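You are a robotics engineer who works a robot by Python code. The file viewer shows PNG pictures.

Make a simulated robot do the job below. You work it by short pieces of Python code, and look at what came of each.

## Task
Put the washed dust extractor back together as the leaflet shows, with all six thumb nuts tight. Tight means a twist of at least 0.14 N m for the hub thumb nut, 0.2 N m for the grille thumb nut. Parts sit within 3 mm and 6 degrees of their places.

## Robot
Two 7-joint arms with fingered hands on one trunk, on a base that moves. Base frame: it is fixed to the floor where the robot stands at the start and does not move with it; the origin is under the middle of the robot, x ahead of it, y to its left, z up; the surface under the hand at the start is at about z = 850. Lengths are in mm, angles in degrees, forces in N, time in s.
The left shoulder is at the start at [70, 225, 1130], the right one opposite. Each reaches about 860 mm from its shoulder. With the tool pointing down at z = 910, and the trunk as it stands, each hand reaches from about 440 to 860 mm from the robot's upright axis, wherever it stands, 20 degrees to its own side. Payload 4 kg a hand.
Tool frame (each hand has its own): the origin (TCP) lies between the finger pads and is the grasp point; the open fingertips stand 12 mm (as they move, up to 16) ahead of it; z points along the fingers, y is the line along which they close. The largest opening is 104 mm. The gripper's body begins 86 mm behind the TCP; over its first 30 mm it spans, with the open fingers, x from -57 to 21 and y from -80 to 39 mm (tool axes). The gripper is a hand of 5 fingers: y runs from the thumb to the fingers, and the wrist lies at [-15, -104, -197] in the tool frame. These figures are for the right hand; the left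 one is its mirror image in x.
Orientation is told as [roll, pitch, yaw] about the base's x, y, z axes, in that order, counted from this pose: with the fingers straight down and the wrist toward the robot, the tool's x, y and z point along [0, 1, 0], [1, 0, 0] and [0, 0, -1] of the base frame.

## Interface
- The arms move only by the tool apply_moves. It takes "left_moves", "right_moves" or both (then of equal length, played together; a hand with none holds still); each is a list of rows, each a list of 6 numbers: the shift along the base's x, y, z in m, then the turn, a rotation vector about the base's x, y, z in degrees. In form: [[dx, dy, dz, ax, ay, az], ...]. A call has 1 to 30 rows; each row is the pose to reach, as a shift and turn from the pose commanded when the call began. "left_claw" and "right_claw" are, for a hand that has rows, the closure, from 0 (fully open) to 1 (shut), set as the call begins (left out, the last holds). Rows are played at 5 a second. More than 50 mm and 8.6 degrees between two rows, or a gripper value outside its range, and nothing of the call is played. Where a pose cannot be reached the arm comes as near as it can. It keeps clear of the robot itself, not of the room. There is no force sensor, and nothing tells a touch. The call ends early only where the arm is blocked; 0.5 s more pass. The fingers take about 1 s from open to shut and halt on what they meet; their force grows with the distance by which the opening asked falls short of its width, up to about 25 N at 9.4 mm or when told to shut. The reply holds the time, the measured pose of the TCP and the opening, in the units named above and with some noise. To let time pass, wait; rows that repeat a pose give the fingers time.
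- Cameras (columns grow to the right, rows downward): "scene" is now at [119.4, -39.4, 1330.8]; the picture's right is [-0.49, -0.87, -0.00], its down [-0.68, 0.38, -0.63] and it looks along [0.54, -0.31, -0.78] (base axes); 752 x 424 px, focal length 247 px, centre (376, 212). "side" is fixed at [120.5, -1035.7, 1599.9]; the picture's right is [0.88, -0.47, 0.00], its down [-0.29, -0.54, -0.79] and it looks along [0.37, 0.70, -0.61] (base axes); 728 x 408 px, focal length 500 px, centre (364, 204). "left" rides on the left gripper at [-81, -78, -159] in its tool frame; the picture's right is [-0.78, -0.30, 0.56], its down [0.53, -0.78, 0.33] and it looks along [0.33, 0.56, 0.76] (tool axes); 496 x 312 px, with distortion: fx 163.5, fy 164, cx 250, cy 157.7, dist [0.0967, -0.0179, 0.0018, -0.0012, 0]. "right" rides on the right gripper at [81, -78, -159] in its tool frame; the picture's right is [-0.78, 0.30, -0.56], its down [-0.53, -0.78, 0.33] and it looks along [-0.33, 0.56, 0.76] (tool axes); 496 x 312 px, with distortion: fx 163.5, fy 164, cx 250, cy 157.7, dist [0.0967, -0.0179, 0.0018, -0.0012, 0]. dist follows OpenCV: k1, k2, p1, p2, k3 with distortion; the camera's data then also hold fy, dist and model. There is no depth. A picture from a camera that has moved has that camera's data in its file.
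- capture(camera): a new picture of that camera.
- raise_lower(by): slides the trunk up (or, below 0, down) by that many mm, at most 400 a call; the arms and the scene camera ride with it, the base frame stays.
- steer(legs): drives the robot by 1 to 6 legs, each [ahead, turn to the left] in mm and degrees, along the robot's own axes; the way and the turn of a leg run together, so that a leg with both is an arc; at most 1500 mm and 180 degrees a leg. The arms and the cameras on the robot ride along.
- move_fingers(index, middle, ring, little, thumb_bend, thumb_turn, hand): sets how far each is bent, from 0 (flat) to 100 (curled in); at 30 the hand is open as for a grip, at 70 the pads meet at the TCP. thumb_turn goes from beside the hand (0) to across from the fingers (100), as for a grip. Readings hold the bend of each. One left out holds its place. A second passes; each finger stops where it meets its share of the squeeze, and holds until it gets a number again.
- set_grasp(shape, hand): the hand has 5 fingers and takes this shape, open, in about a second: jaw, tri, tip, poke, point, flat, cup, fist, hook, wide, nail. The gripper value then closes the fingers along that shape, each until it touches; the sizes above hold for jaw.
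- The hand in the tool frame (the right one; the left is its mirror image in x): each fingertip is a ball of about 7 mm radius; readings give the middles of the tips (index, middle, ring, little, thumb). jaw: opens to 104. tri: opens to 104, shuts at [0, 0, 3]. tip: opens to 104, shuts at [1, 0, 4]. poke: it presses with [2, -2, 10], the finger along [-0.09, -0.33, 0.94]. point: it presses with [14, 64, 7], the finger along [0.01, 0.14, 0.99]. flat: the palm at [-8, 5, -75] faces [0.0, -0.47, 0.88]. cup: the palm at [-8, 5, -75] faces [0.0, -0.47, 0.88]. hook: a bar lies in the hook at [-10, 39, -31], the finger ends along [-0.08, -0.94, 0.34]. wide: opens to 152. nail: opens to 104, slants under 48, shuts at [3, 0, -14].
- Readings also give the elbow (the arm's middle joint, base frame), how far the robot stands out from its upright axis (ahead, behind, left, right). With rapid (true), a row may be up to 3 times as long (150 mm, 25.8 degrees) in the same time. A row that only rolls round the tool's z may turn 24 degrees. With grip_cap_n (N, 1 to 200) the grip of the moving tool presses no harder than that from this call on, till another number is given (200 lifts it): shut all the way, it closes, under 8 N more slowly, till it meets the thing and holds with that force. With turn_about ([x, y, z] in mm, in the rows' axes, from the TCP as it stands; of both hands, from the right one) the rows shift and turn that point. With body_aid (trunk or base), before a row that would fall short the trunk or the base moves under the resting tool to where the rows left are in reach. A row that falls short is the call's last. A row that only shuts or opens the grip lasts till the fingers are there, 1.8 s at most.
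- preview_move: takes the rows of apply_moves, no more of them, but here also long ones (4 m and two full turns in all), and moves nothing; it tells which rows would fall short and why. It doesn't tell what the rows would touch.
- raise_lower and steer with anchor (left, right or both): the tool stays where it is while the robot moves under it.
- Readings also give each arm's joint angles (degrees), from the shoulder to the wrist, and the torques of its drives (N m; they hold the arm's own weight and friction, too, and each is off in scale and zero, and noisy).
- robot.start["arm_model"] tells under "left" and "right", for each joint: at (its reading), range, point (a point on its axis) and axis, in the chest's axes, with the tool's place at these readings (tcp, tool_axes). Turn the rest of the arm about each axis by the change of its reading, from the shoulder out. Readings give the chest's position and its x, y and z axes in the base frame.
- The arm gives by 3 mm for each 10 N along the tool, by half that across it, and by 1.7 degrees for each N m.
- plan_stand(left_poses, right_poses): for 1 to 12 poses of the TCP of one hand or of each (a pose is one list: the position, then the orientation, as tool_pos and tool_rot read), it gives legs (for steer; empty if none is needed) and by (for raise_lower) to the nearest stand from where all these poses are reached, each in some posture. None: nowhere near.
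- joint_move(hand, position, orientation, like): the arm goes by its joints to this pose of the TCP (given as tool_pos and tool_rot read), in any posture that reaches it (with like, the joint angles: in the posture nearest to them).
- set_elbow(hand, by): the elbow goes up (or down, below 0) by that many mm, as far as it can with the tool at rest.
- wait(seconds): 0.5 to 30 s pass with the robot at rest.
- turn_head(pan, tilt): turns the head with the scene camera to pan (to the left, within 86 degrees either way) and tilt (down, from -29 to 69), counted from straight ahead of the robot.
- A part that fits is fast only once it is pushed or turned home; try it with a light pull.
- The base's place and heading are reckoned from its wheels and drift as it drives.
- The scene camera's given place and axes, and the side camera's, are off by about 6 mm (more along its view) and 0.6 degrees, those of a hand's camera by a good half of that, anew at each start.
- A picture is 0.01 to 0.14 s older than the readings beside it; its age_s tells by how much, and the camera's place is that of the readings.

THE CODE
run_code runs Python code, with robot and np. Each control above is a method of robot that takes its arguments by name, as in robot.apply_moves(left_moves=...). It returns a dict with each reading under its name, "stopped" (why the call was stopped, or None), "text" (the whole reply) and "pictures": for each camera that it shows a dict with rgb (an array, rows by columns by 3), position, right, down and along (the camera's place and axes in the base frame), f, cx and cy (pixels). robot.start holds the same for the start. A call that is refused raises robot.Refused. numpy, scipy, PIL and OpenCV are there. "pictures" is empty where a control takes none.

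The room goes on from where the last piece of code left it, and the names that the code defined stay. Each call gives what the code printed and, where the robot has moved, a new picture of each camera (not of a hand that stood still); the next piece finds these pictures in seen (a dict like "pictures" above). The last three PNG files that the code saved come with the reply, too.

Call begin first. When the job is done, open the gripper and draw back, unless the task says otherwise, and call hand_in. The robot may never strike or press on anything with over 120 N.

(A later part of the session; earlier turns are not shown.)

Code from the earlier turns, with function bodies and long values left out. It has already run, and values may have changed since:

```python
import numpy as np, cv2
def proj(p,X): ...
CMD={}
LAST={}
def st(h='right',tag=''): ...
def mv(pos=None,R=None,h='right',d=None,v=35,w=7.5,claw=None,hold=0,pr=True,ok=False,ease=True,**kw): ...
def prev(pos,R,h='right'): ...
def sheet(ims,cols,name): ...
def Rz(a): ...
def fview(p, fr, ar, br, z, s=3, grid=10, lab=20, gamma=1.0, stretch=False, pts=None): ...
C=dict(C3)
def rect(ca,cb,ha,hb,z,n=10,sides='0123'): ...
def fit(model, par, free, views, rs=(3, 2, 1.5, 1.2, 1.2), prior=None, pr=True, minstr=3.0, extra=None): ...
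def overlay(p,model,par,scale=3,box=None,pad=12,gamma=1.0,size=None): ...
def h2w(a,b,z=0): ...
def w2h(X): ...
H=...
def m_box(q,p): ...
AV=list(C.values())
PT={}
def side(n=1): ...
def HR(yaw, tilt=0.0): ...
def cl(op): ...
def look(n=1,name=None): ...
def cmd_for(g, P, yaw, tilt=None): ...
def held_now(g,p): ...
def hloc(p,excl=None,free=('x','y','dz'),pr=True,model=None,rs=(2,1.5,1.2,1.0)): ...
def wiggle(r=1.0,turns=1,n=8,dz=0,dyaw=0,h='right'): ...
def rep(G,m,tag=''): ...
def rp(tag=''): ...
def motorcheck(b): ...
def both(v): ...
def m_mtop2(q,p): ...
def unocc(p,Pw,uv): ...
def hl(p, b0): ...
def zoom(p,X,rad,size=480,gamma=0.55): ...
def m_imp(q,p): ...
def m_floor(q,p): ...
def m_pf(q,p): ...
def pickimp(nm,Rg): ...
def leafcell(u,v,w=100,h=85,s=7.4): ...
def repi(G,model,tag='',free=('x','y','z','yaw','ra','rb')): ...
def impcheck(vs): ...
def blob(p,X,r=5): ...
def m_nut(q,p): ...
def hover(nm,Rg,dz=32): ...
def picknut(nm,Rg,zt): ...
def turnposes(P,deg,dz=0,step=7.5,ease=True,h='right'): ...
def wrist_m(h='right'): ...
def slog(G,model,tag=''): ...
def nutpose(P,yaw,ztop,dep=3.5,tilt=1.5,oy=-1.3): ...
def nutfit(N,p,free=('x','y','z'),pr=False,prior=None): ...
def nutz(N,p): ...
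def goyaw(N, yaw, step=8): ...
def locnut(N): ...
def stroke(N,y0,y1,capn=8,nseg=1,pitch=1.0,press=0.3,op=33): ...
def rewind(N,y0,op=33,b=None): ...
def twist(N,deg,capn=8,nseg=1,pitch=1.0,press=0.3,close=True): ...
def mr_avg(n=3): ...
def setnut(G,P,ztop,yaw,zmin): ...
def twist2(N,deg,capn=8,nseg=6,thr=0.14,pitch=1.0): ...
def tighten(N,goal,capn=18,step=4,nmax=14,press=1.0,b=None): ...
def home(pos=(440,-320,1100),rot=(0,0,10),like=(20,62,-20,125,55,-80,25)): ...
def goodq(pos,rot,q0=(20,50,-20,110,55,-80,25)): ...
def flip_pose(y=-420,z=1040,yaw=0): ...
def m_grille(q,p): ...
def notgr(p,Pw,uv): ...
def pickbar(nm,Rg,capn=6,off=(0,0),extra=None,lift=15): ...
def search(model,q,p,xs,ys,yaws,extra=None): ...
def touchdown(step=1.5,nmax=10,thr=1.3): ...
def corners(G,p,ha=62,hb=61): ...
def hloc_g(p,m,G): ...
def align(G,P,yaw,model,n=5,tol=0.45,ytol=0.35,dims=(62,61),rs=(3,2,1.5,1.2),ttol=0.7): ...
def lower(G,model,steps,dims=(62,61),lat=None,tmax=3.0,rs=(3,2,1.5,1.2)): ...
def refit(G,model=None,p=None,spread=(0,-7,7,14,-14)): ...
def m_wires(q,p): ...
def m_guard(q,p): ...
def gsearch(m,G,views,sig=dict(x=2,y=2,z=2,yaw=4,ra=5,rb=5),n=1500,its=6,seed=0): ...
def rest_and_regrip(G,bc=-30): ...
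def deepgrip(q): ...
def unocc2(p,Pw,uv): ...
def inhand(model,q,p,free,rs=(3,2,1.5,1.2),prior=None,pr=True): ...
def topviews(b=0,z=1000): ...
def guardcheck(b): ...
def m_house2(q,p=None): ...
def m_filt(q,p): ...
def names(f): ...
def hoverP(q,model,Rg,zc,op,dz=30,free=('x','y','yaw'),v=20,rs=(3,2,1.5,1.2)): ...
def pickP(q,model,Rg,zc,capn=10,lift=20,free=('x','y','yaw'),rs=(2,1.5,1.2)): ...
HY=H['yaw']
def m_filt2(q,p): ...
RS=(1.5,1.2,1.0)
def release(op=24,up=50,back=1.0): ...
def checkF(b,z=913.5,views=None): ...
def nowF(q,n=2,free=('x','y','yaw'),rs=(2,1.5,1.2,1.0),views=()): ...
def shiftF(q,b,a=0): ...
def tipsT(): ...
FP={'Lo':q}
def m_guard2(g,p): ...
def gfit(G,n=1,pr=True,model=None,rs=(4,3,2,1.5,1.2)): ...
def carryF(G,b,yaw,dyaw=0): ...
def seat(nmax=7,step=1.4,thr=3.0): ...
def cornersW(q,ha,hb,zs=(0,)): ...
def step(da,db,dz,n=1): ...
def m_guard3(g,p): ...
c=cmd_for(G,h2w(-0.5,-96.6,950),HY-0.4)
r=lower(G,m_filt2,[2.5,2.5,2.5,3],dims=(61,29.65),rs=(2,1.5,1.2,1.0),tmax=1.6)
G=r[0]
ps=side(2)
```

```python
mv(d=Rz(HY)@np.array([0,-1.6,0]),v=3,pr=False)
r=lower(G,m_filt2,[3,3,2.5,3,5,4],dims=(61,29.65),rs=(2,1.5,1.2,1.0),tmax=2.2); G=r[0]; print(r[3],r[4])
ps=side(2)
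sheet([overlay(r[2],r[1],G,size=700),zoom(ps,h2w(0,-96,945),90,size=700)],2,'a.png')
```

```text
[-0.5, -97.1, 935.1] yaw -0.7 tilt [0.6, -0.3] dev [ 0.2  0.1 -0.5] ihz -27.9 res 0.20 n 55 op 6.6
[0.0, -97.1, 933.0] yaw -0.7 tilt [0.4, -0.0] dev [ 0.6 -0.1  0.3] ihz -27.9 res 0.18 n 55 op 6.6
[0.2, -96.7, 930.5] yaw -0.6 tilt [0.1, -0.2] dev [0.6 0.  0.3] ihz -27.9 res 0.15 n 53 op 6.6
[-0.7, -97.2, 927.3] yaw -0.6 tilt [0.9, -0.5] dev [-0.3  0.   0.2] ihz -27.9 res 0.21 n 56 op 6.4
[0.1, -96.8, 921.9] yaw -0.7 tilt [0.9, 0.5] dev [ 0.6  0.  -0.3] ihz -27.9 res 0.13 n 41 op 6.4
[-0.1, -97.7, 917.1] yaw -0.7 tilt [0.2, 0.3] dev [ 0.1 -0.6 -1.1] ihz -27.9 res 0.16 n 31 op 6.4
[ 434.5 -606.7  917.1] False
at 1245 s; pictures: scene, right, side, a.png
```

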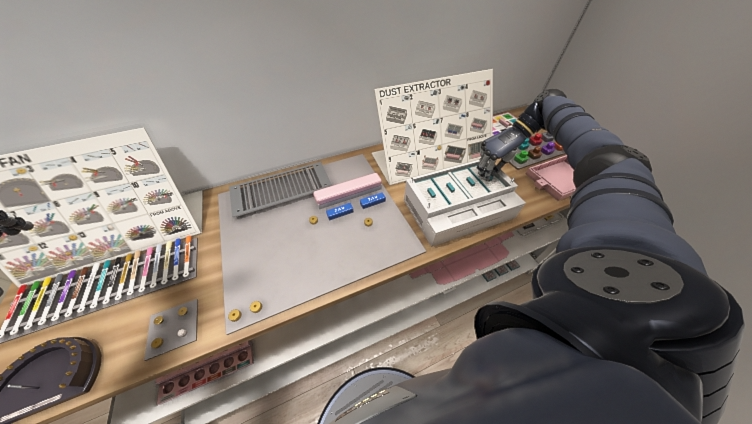

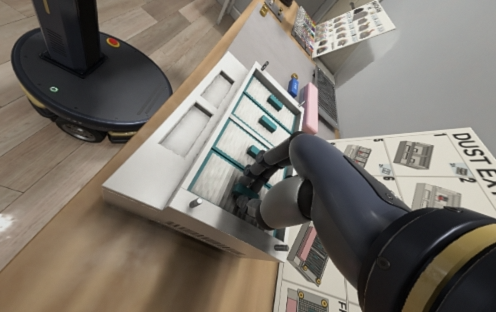

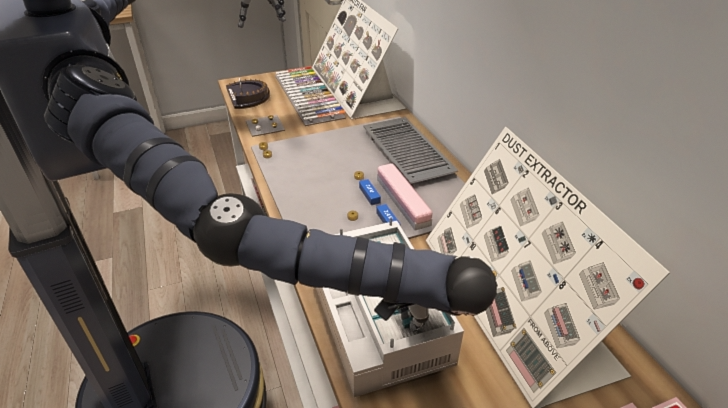

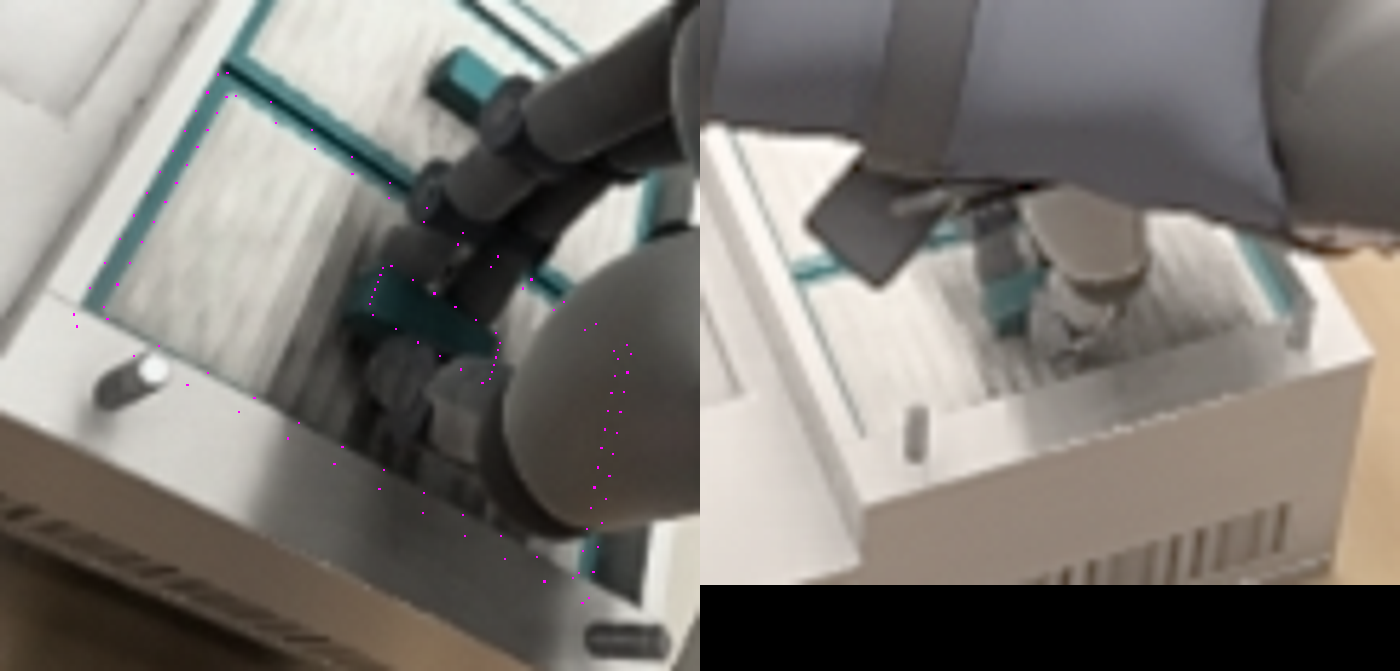

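```python
mv(d=Rz(HY)@np.array([0,0.5,0]),v=3,pr=False)
dz,p=seat()
mv(d=(0,0,dz+0.7),v=3,pr=False)
mv(d=(0,0,0),claw=cl(17),hold=3)
mv(d=(0,0,8),v=4,pr=False); mv(d=(0,0,40),v=15,pr=False)
pa=hloc(look(2))
mv(h2w(20,-100,1005),HR(35),claw=cl(30)); pc=hloc(look(2))
mv(h2w(25,-60,1010),HR(10)); pd=hloc(look(2))
for k,b in (('Ro',-97),('Ri',-34.7),('Li',34.3),('Lo',97.2)):
    FP[k]=checkF(b,z=915.8,views=[pa,pc,pd])
sheet([overlay(pc,m_filt2,FP['Ro'],size=600),overlay(pd,m_filt2,FP['Ro'],size=600)],2,'a.png')
```

```text
TP [ 434.9 -603.4  944.4] dev [ 0.   0.7 -0.4]
  TP [ 434.8 -603.5  944.3] dev [-0.1  0.5  0.9]
  TP [ 434.8 -603.6  944.2] dev [-0.1  0.4  2.2]
  TP [ 434.8 -603.6  944.1] dev [-0.1  0.4  3.5]
 r pos [ 434.8 -604.   945.6] rot [-0.5, -3.2, 81.2] dev [-0.1  0.   0.8] [0.1 0.4 0. ] open 16.8 q [54, 67, -49, 36, 112, -102, -115] 
hloc [0.5, -0.4, -0.04] dyaw 0.00 n 360 res 0.16
 r pos [ 453.3 -611.7 1004.4] rot [-0.2, -0.2, 35.2] dev [-0.6  0.4 -0.6] [-0.  -0.3  0.2] open 29.6 q [39, 88, -45, 68, 125, -65, -66] 
hloc [0.71, -0.38, -0.09] dyaw 0.00 n 344 res 0.17
 r pos [ 465.  -574.1 1010.4] rot [0.0, 0.2, 10.1] dev [-0.2 -0.7  0.4] [-0.   0.2  0.1] open 29.6 q [34, 97, -47, 89, 111, -42, -24] 
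hloc [-0.05, -1.17, -0.53] dyaw 0.00 n 306 res 0.13
x=434.57(0.08) y=-605.51(0.10) z=916.00(0.14) yaw=-9.50(0.09) ra=-0.58(0.30) rb=0.16(0.16) n 254 res 0.16
[ -0.2 -96.5 916. ] yaw -0.44
x=444.38(0.08) y=-544.34(0.10) z=916.60(0.14) yaw=-9.86(0.09) ra=1.29(0.30) rb=0.53(0.14) n 286 res 0.15
[ -0.1 -34.6 916.6] yaw -0.79
x=455.44(0.08) y=-476.31(0.10) z=915.53(0.16) yaw=-9.57(0.10) ra=-0.43(0.23) rb=-0.07(0.15) n 282 res 0.11
[  0.1  34.4 915.5] yaw -0.51
x=465.94(0.09) y=-414.18(0.13) z=915.45(0.16) yaw=-9.86(0.11) ra=-0.15(0.20) rb=-0.38(0.15) n 295 res 0.17
[  0.7  97.4 915.5] yaw -0.79
at 1256 s; pictures: scene, right, side, a.png
```

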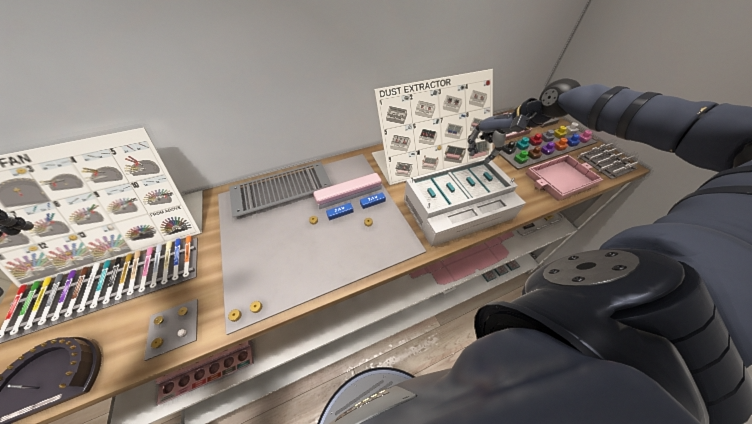

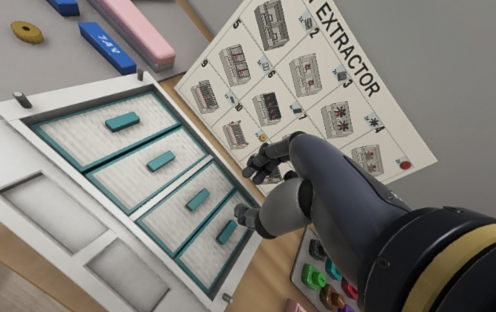

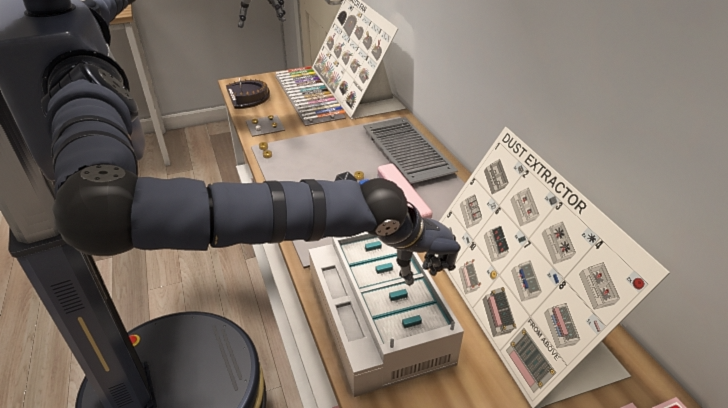

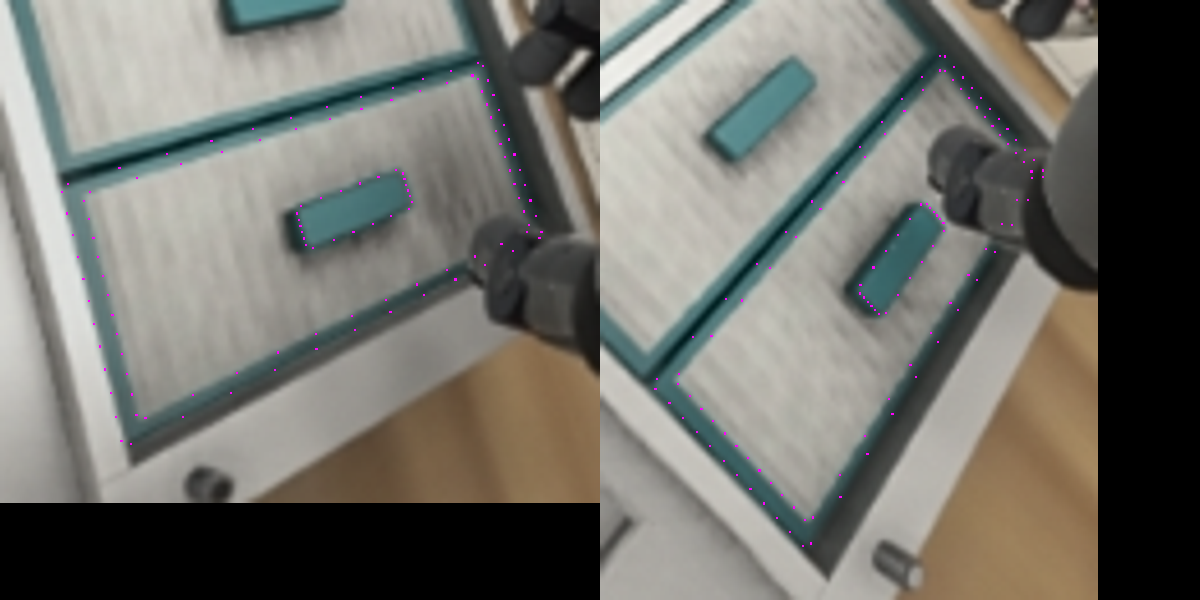

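```python
import os,glob
print(os.getcwd())
print([(f,os.path.getsize(f)//1000) for f in sorted(glob.glob('*.png'),key=os.path.getmtime)])
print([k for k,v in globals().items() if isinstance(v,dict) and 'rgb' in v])
print(len(AV), type(C), len(C))
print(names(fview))
```

```text
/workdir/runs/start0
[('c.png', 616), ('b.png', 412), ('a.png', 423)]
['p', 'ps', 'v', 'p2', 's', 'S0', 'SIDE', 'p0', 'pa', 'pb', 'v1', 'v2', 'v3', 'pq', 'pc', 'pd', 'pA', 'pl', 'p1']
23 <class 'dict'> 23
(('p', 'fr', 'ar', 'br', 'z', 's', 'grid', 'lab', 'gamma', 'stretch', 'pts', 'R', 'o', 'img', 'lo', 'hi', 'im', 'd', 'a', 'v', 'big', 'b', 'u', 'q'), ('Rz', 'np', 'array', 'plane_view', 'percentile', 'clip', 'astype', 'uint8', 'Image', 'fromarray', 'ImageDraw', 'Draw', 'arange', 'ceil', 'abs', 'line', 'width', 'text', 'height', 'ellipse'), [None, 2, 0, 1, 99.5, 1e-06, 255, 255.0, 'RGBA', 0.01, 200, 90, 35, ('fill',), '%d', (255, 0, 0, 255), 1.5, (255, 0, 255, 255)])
at 1256 s; pictures: none, as the robot has not moved
```

```python
import cv2
from PIL import Image
BL=np.array([619,-378,855.]); TL=np.array([772,-403,1113.]); TR_=np.array([690,-807,1113.])
def leaf(p,u0,u1,v0,v1,s=3.0):
    U=TR_-TL; V=TL-BL; W=int((u1-u0)*np.linalg.norm(U)*s); Hh=int((v1-v0)*np.linalg.norm(V)*s)
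    uu,vv=np.meshgrid(np.linspace(u0,u1,W),np.linspace(v1,v0,Hh))
    X=BL+uu[...,None]*U+vv[...,None]*V
    uv=proj(p,X.reshape(-1,3)).reshape(Hh,W,2).astype(np.float32)
    src=p.get('f32',p['rgb']).astype(np.float32)
    o=cv2.remap(src,uv[...,0],uv[...,1],cv2.INTER_CUBIC)
    o=o+1.0*(o-cv2.GaussianBlur(o,(0,0),s*1.2))
    return Image.fromarray(np.clip(o,0,255).astype(np.uint8))
tgt=(520,-690,1010); print(prev(tgt,HR(10)))
mv(tgt,HR(10)); pL=look(6)
leaf(pL,0.2,1.0,0.0,0.68,s=4).save('a.png')
```

```text
every row is in reach
right fingertips at the last pose, as now bent (base frame): [[540.0, -677.0, 1006.0], [543.0, -695.0, 1006.0], [517.0, -716.0, 1066.0], [517.0, -727.0, 1072.0], [497.0, -694.0, 1007.0]]
 r pos [ 519.3 -689.6 1009.2] rot [0.1, 0.2, 10.4] dev [-0.7  0.4 -0.8] [0.1 0.2 0.4] open 29.6 q [56, 72, -42, 43, 99, -67, -49]
at 1258 s; pictures: scene, right, side, a.png
```

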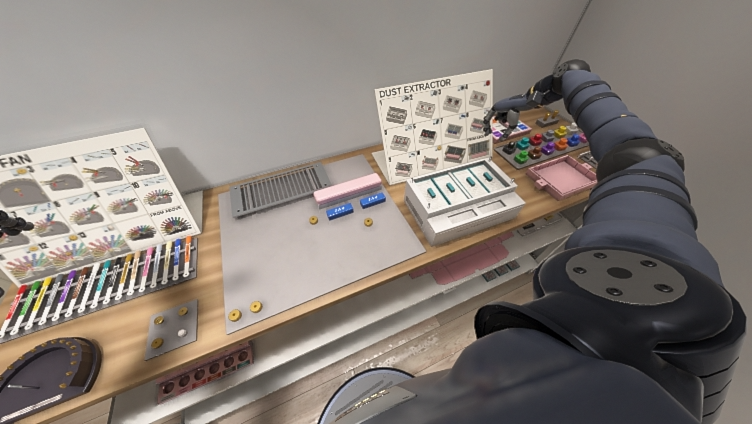

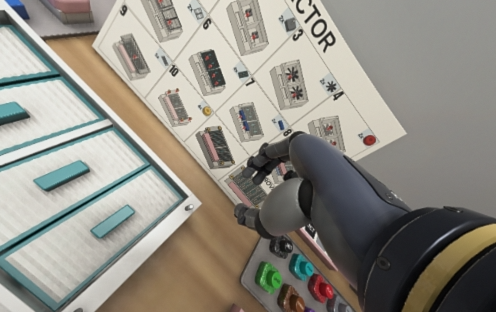

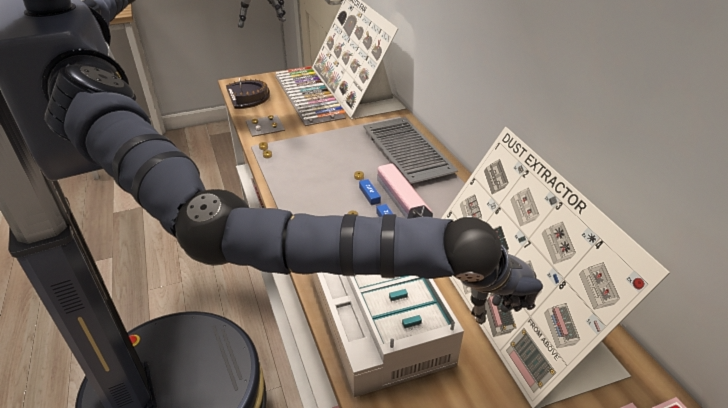

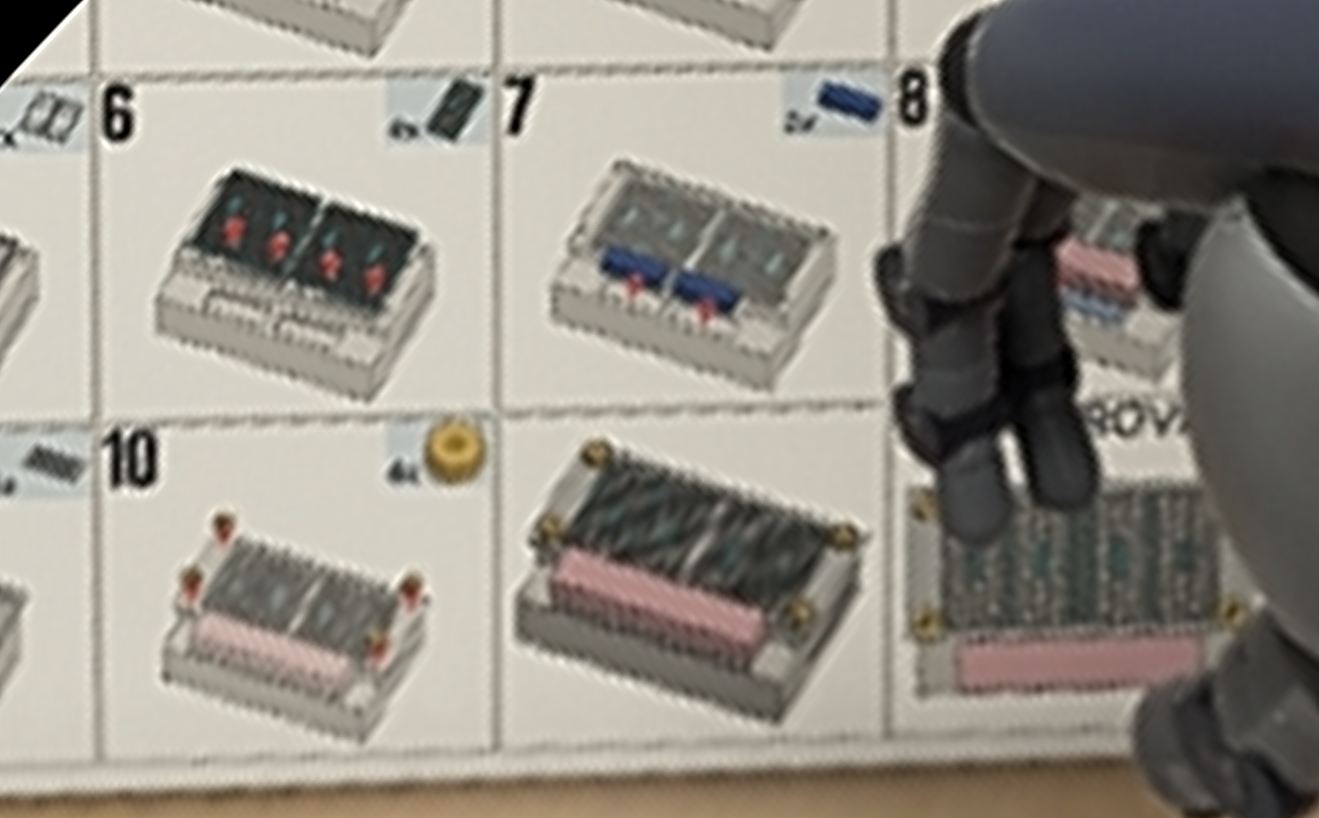

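```python
mv(h2w(20,-30,1010),HR(25))
mv((480,-380,1010),HR(60,1.5))
Rg=HR(84.3,0)
mv((580,-185,965),Rg,claw=cl(79),grip_cap_n=10)
print(LAST['right_opening'],LAST['right_fingertips'])
mv(d=(0,0,0),claw=cl(90),hold=2)
print(LAST['right_opening'],LAST['right_fingertips'])
p=look(2)
for nm in ('b1','b2'):
    q=fit(m_box,PT[nm],['x','y','yaw'],[p])
sheet([overlay(p,m_box,PT[nm],size=500) for nm in ('b1','b2')],2,'a.png')
```

```text
r pos [ 466.8 -544.1 1010.1] rot [-0.1, 0.3, 25.1] dev [ 1.8 -1.1  0.1] [-0.2  0.2  0.1] open 29.6 q [35, 94, -45, 88, 117, -49, -40] 
 r pos [ 479.1 -378.3 1011.2] rot [0.0, -1.6, 60.0] dev [-0.9  1.7  1.2] [ 0.1 -0.1 -0. ] open 29.6 q [41, 78, -40, 98, 110, -66, -50] 
 r pos [ 579.6 -185.8  964.7] rot [0.2, 0.0, 84.3] dev [-0.4 -0.8 -0.3] [0.  0.2 0. ] open 78.0 q [58, 38, -52, 77, 93, -79, -57] 
78.0 [[8.4, 45.5, 4.3], [-8.4, 45.8, 4.3], [-25.3, -7.2, -56.0], [-35.7, -8.9, -62.1], [-0.4, -48.0, 3.6]]
 r pos [ 579.4 -185.8  964.6] rot [0.2, 0.0, 84.3] dev [-0.6 -0.8 -0.4] [0.  0.2 0. ] open 89.5 q [58, 39, -52, 77, 93, -79, -57] 
89.5 [[9.9, 52.0, 2.6], [-8.3, 51.7, 3.5], [-25.3, -7.2, -56.0], [-35.7, -8.9, -62.1], [0.3, -53.0, 4.2]]
x=588.44(0.12) y=-172.41(0.12) yaw=-5.53(0.26) n 64 res 0.11
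x=577.58(0.12) y=-282.29(0.12) yaw=-5.72(0.30) n 37 res 0.13
at 1265 s; pictures: scene, right, side, a.png
```

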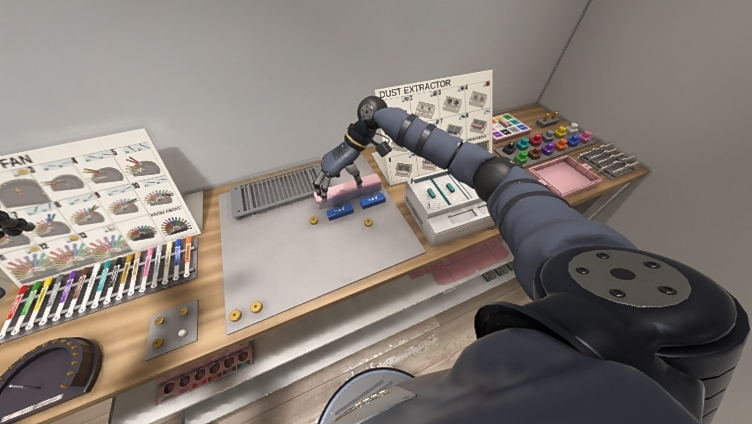

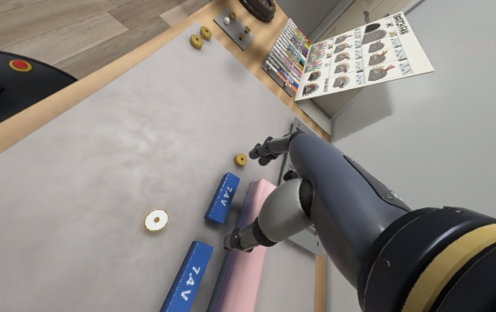

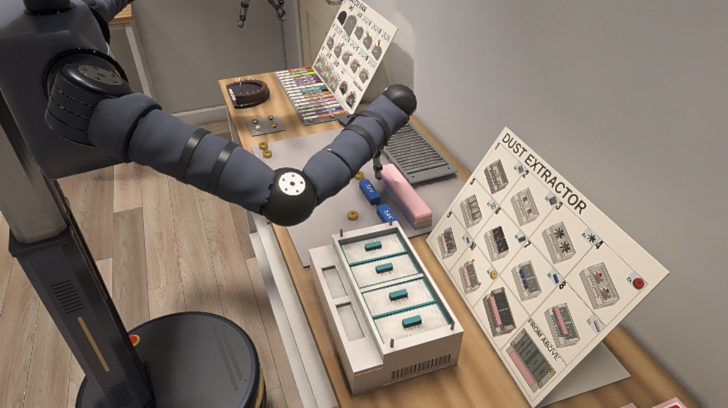

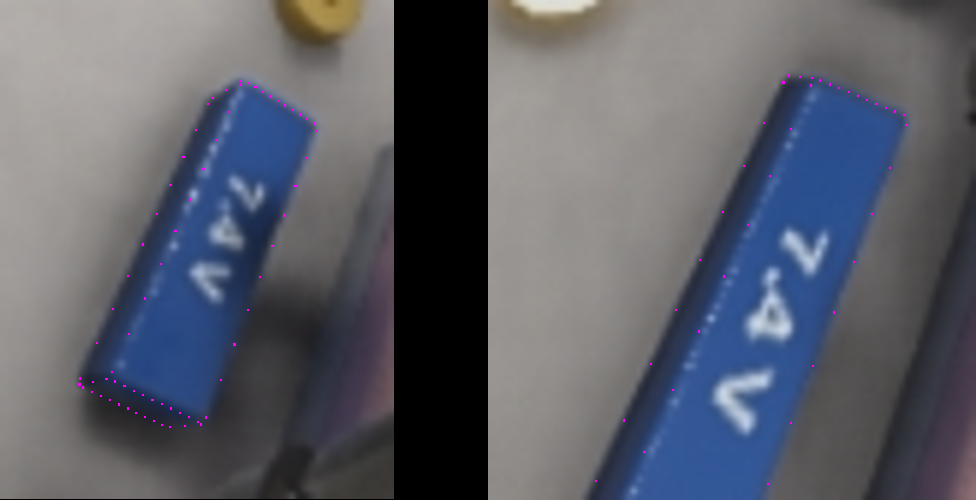

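```python
GP=(0,-1.2,4.0)
Rg=HR(84.35,0.4)
q=dict(PT['b1'],z=858.3,h=20.0,ra=0,rb=0)
p,q=hoverP(q,m_box,Rg,874.8,91,dz=22)
if max(abs(q[k]-PT['b1'][k]) for k in 'xy')<2.5 and q['_res']<0.3:
    G0,r=pickP(q,m_box,Rg,874.8); G=r[0]
    overlay(r[2],r[1],G,size=600).save('a.png'); print(LAST['right_fingertips'])
```

```text
r pos [ 588.4 -172.2  900. ] rot [0.1, -0.5, 84.2] dev [-0.5 -0.7 -0.6] [ 0.1  0.1 -0.1] open 90.2 q [55, 35, -54, 70, 92, -73, -63] 
x=588.18(0.10) y=-173.69(0.10) yaw=-5.43(0.23) n 63 res 0.13
shift [-0.64, -0.7, 0.25]
x=588.20(0.10) y=-172.94(0.11) yaw=-5.69(0.21) n 61 res 0.19
rel [-0.3 -0.7  6.9]
 r pos [ 587.3 -171.8  878.3] rot [0.1, -0.4, 84.2] dev [-1.   0.4 -0.3] [ 0.   0.1 -0.1] open 90.2 q [53, 34, -55, 68, 91, -72, -65] 
 r pos [ 587.4 -172.   878.4] rot [0.0, -0.4, 84.2] dev [-0.9  0.2 -0.2] [ 0.   0.  -0.1] open 77.5 q [53, 34, -55, 68, 91, -72, -65] 
x=589.02(0.11) y=-171.32(0.21) yaw=-5.99(0.25) n 35 res 0.11
G0 {'x': 1.37, 'y': 0.82, 'z': -20.11, 'yaw': -5.99}
 r pos [ 588.7 -172.3  898.1] rot [0.1, -0.4, 84.2] dev [ 0.4 -0.1 -0.5] [ 0.   0.1 -0.1] open 77.5 q [55, 35, -54, 70, 92, -73, -63] 
x=1.39(0.32) y=0.28(0.38) z=-19.96(0.54) yaw=-6.47(0.34) ra=-1.51(0.69) rb=-0.15(0.62) n 37 res 0.13
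[[7.6, 45.5, 4.1], [-9.1, 44.9, 4.0], [-25.0, -3.9, -65.1], [-37.1, -5.6, -71.8], [0.0, -44.7, 1.9]]
at 1271 s; pictures: scene, right, side, a.png
```

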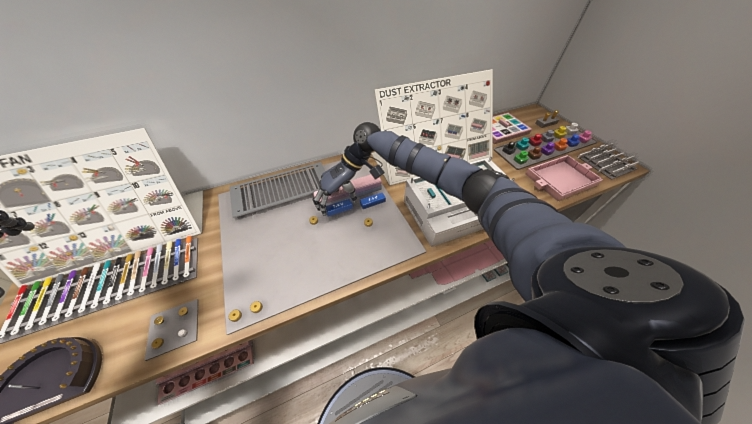

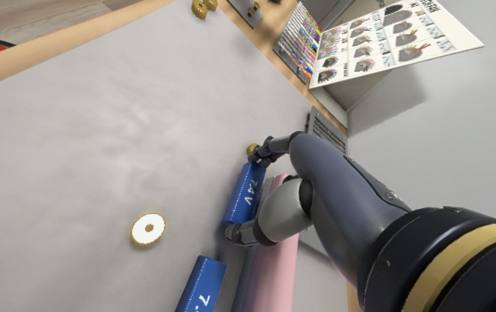

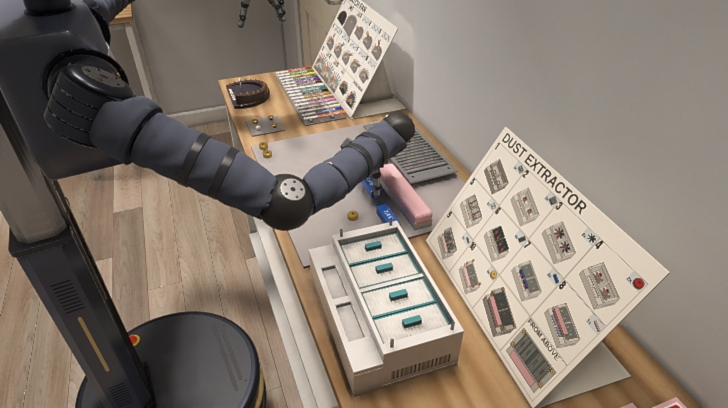

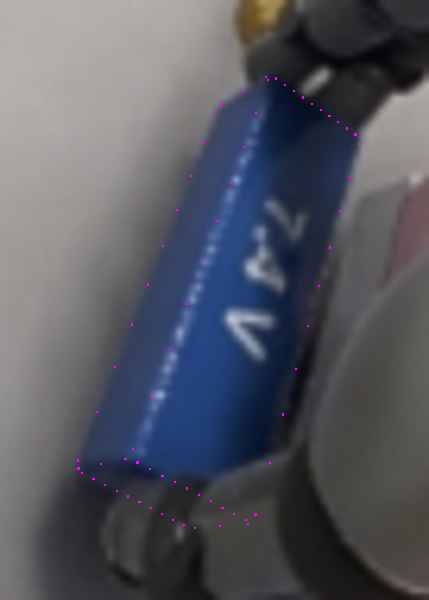

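```python
p0=r[2]
robot.wait(seconds=3.0)
r=gfit(G,2,model=m_box,rs=(2,1.5,1.2,1.0))
def flow(pa,pb,X,rad=14):
    uv=np.array(X); a=cv2.cvtColor(pa['rgb'],cv2.COLOR_RGB2GRAY); b=cv2.cvtColor(pb['rgb'],cv2.COLOR_RGB2GRAY)
    n,s_,e=cv2.calcOpticalFlowPyrLK(a,b,uv.astype(np.float32).reshape(-1,1,2),None,winSize=(rad,rad),maxLevel=1)
    return np.round(n.reshape(-1,2)-uv,2)
print(flow(p0,r[2],[(252,185),(248,200),(226,220)]))
st()
```

```text
x=1.28(0.32) y=0.13(0.35) z=-19.84(0.54) yaw=-6.55(0.33) ra=-1.55(0.68) rb=-0.15(0.61) n 37 res 0.11
[[ 0.  -0. ]
 [ 0.   0. ]
 [ 0.1  0.1]]
 r pos [ 588.7 -172.3  898.1] rot [0.1, -0.4, 84.2] dev [ 0.4 -0.1 -0.5] [ 0.   0.1 -0.1] open 77.5 q [55, 35, -54, 70, 92, -73, -63]
at 1274 s; pictures: scene, side
```

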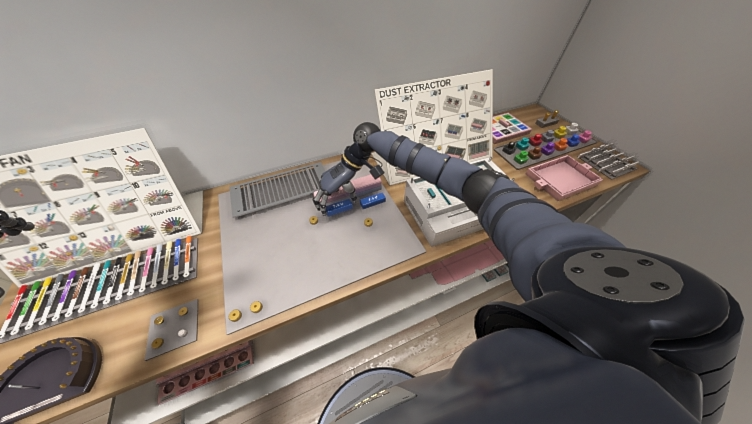

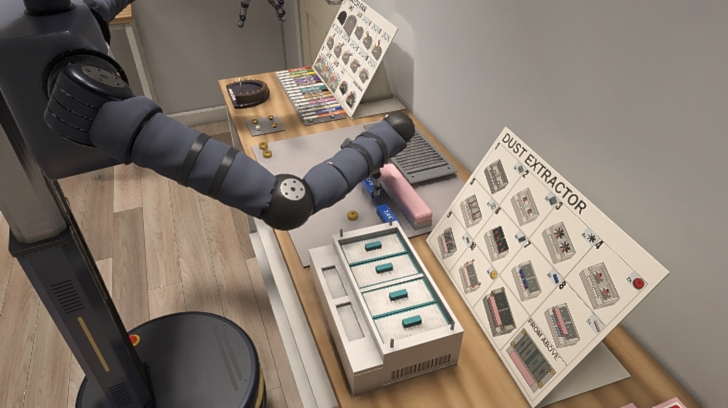

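```python
G=dict(r[0],fixz=True,z=-20.1)
mv(d=(0,0,100),v=20,pr=False)
PB=lambda b,z,a=-93.2: h2w(a,b,z)
c=cmd_for(G,PB(-47.9,980),HY); mv((440,-330,1002),c[1],v=30)
print(prev(*cmd_for(G,PB(-47.9,912),HY)))
mv(c[0],c[1],v=25)
c=cmd_for(G,PB(-47.9,935),HY); mv(c[0],c[1],v=12)
r=gfit(G,2,model=m_box,rs=(2,1.5,1.2,1.0)); pl=hloc_g(r[2],r[1],r[0]); X,e=held_now(r[0],pl); print(np.round(w2h(X),2),e)
ps=side(2)
sheet([overlay(r[2],r[1],r[0],size=600),overlay(pl,m_house2,H,size=600),zoom(ps,PB(-48,930),90,size=600)],3,'a.png')
```

```text
r pos [ 440.3 -330.7 1001.5] rot [0.2, -2.1, 81.7] dev [ 0.3 -0.7 -0.5] [-0. -0. -0.] open 76.0 q [41, 75, -41, 102, 114, -74, -64] 
every row is in reach
right fingertips at the last pose, as now bent (base frame): [[346.0, -497.0, 930.0], [364.0, -500.0, 930.0], [373.0, -553.0, 997.0], [384.0, -557.0, 1002.0], [341.0, -587.0, 927.0]]
 r pos [ 350.7 -544.2  999.7] rot [0.2, -2.1, 81.7] dev [ 1.7 -1.  -0.2] [-0. -0. -0.] open 76.1 q [29, 98, -47, 80, 139, -82, -107] 
 r pos [ 348.1 -542.9  956.1] rot [0.3, -2.1, 81.7] dev [-0.9  0.3  1.2] [ 0.   0.1 -0. ] open 76.0 q [27, 95, -51, 78, 139, -78, -110] 
x=1.47(0.24) y=-0.23(0.43) yaw=-6.73(0.47) ra=-2.23(0.82) rb=-0.92(0.82) n 35 res 0.12
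[-93.5 -47.9 934.8] [-9.3 -0.8 -0.8]
at 1283 s; pictures: scene, right, side, a.png
```

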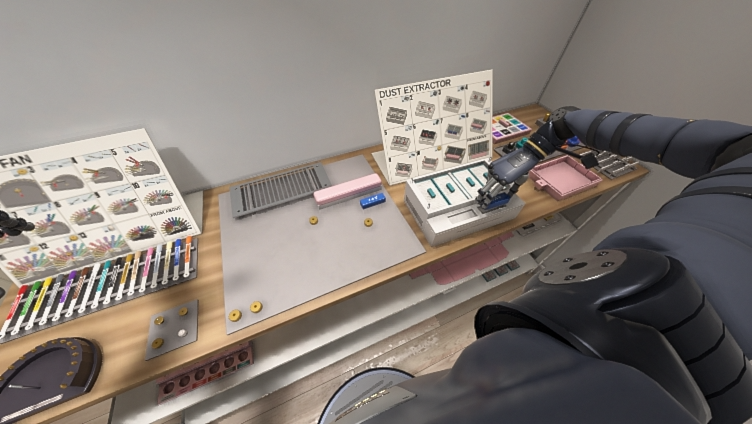

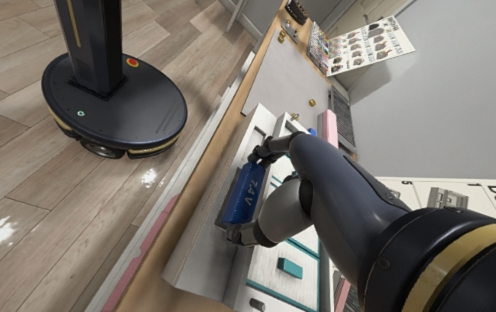

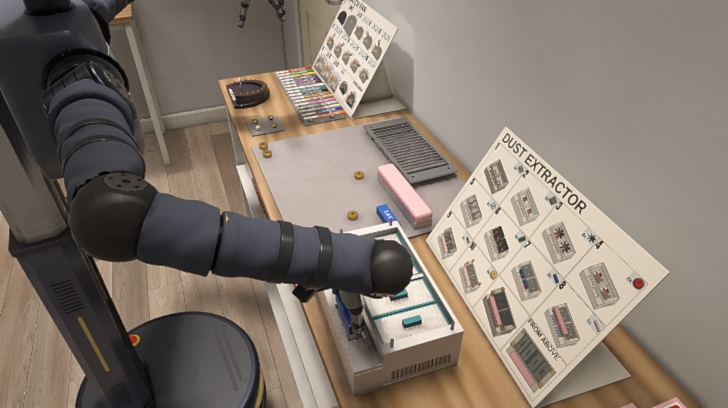

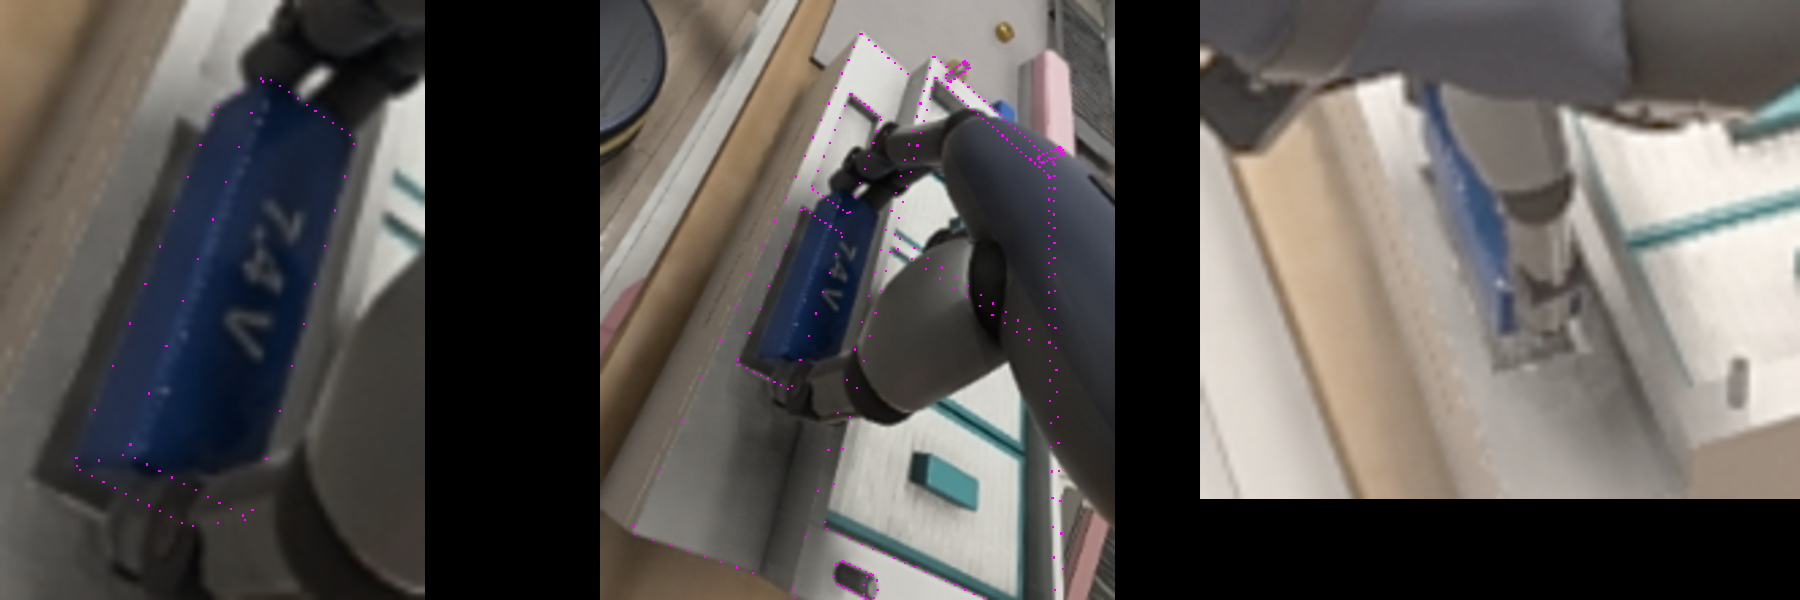

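```python
G=r[0]
mv(d=(0,0,-12),v=8,pr=False)
r=align(G,PB(-47.9,922.5),HY,m_box,dims=(12.5,39.6),rs=RS,tol=0.5,ytol=0.5,ttol=1.3); G=r[0]
r=lower(G,m_box,[2,1.5,1.5,2,2],dims=(12.5,39.6),rs=RS,tmax=3); G=r[0]; print(r[3],r[4])
ps=side(2)
sheet([overlay(r[2],r[1],r[0],size=600),zoom(ps,PB(-48,930),70,size=600)],2,'a.png')
```

```text
err [-0.5, 2.16, -0.73] yaw 1.32 tilt [-0.3, -2.1] ihz -20.1 res 0.15 n 36
 err [1.58, -1.69, 0.81] yaw -0.08 tilt [1.7, 0.7] ihz -20.1 res 0.13 n 34
 err [-0.16, 2.04, 0.41] yaw 1.42 tilt [-0.9, -1.8] ihz -20.1 res 0.15 n 37
 err [1.06, -2.0, -0.33] yaw -1.48 tilt [0.8, 1.2] ihz -20.1 res 0.35 n 34
 err [-0.19, -0.21, 0.61] yaw 0.05 tilt [-0.4, 1.4] ihz -20.1 res 0.17 n 33
[-94.7, -47.3, 921.3] yaw 0.5 tilt [0.3, 0.8] dev [-1.   0.5  0.3] ihz -20.1 res 0.25 n 33 op 75.9
[-94.6, -47.4, 920.3] yaw 0.4 tilt [0.5, 0.3] dev [-0.5  0.1  0.8] ihz -20.1 res 0.18 n 32 op 75.9
[-94.4, -47.1, 919.9] yaw 1.3 tilt [2.0, 0.4] dev [-0.5  0.1  1.9] ihz -20.1 res 0.26 n 29 op 75.9
[ 349.3 -541.9  919.9] True
at 1289 s; pictures: scene, right, side, a.png
```

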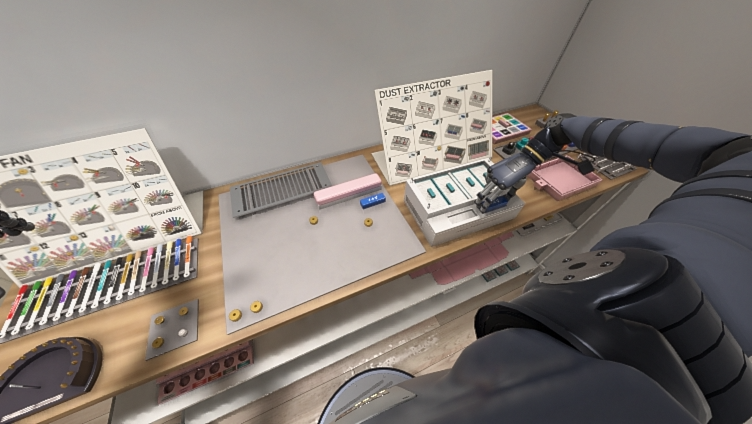

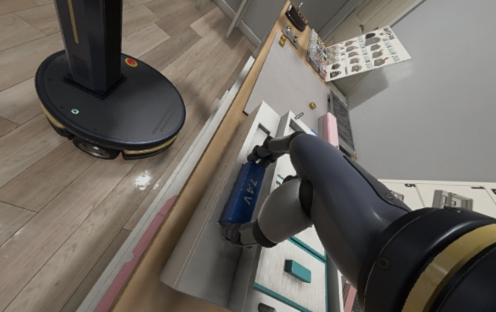

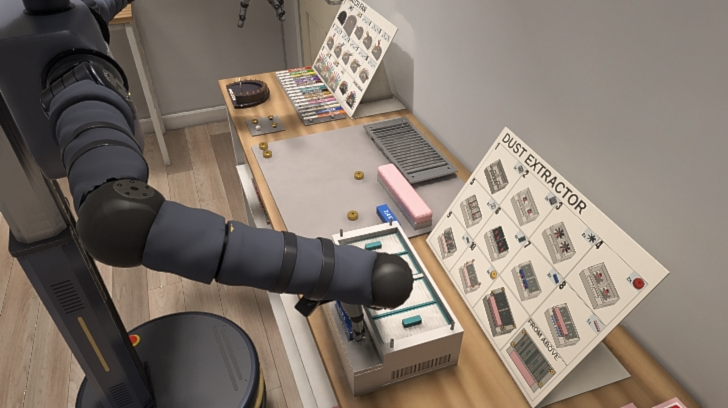

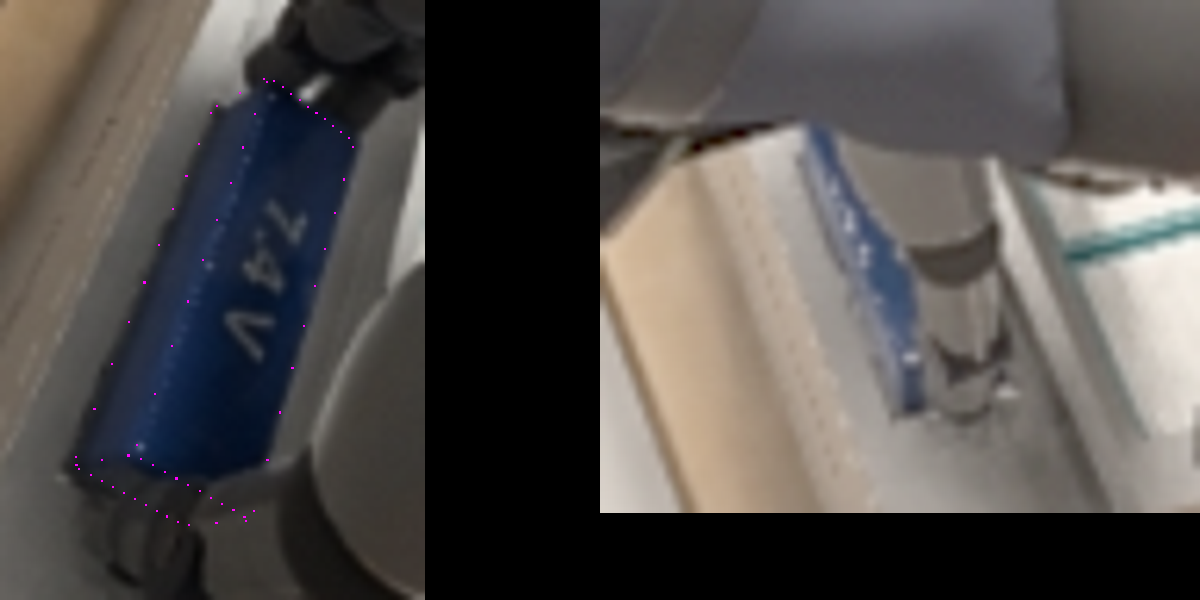

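```python
mv(d=(0,0,2.8),v=3,pr=False)
p=look(4)
print(flow(p0,p,[(252,185),(248,200),(250,192)],rad=13))
Gm=dict(G,**{k:v for k,v in dict(x=1.33,y=0.25,z=-20.1,yaw=-6.45,ra=-1.2,rb=-0.15).items()})
G1,m=inhand(m_box,Gm,p0,('x','y','yaw','ra','rb'),rs=RS,prior={'ra':1,'rb':1})
pl=hloc_g(p,m,G1); X,e=held_now(G1,pl); print(np.round(w2h(X),2),e-np.array([HY,0,0])); print(corners(G1,pl,12.5,39.6))
def pocket(q,p):
    R=Rz(HY); t=h2w(q['a'],q['b'],q['z'])
    return R,t,rect(q['ha'],q['hb'],0,10,'0123') if False else m_box(dict(x=t[0],y=t[1],z=q['z']-0.01,yaw=HY,ha=q['ha'],hb=q['hb'],h=0.01,ra=0,rb=0),p)[2],[]
im=overlay(pl,pocket,dict(a=-93.2,b=-47.9,z=919.6,ha=14.07,hb=41),size=800,gamma=0.45)
im2=overlay(p,m,G1,size=800,gamma=0.45)
sheet([im,im2],2,'a.png')
```

```text
[[  2.4  73.2]
 [ -7.5 -16.8]
 [ -3.   12.1]]
x=1.45(0.18) y=0.35(0.30) yaw=-6.43(0.31) ra=-1.41(0.58) rb=-0.14(0.53) n 37 res 0.14
[-92.  -46.9 921.1] [ 1.3 -1.1  1.9]
[[ -80.4   -7.   922.7]
 [ -78.6  -86.2  920.1]
 [-105.3   -7.6  922.2]
 [-103.6  -86.7  919.6]]
at 1289 s; pictures: scene, side, a.png
```

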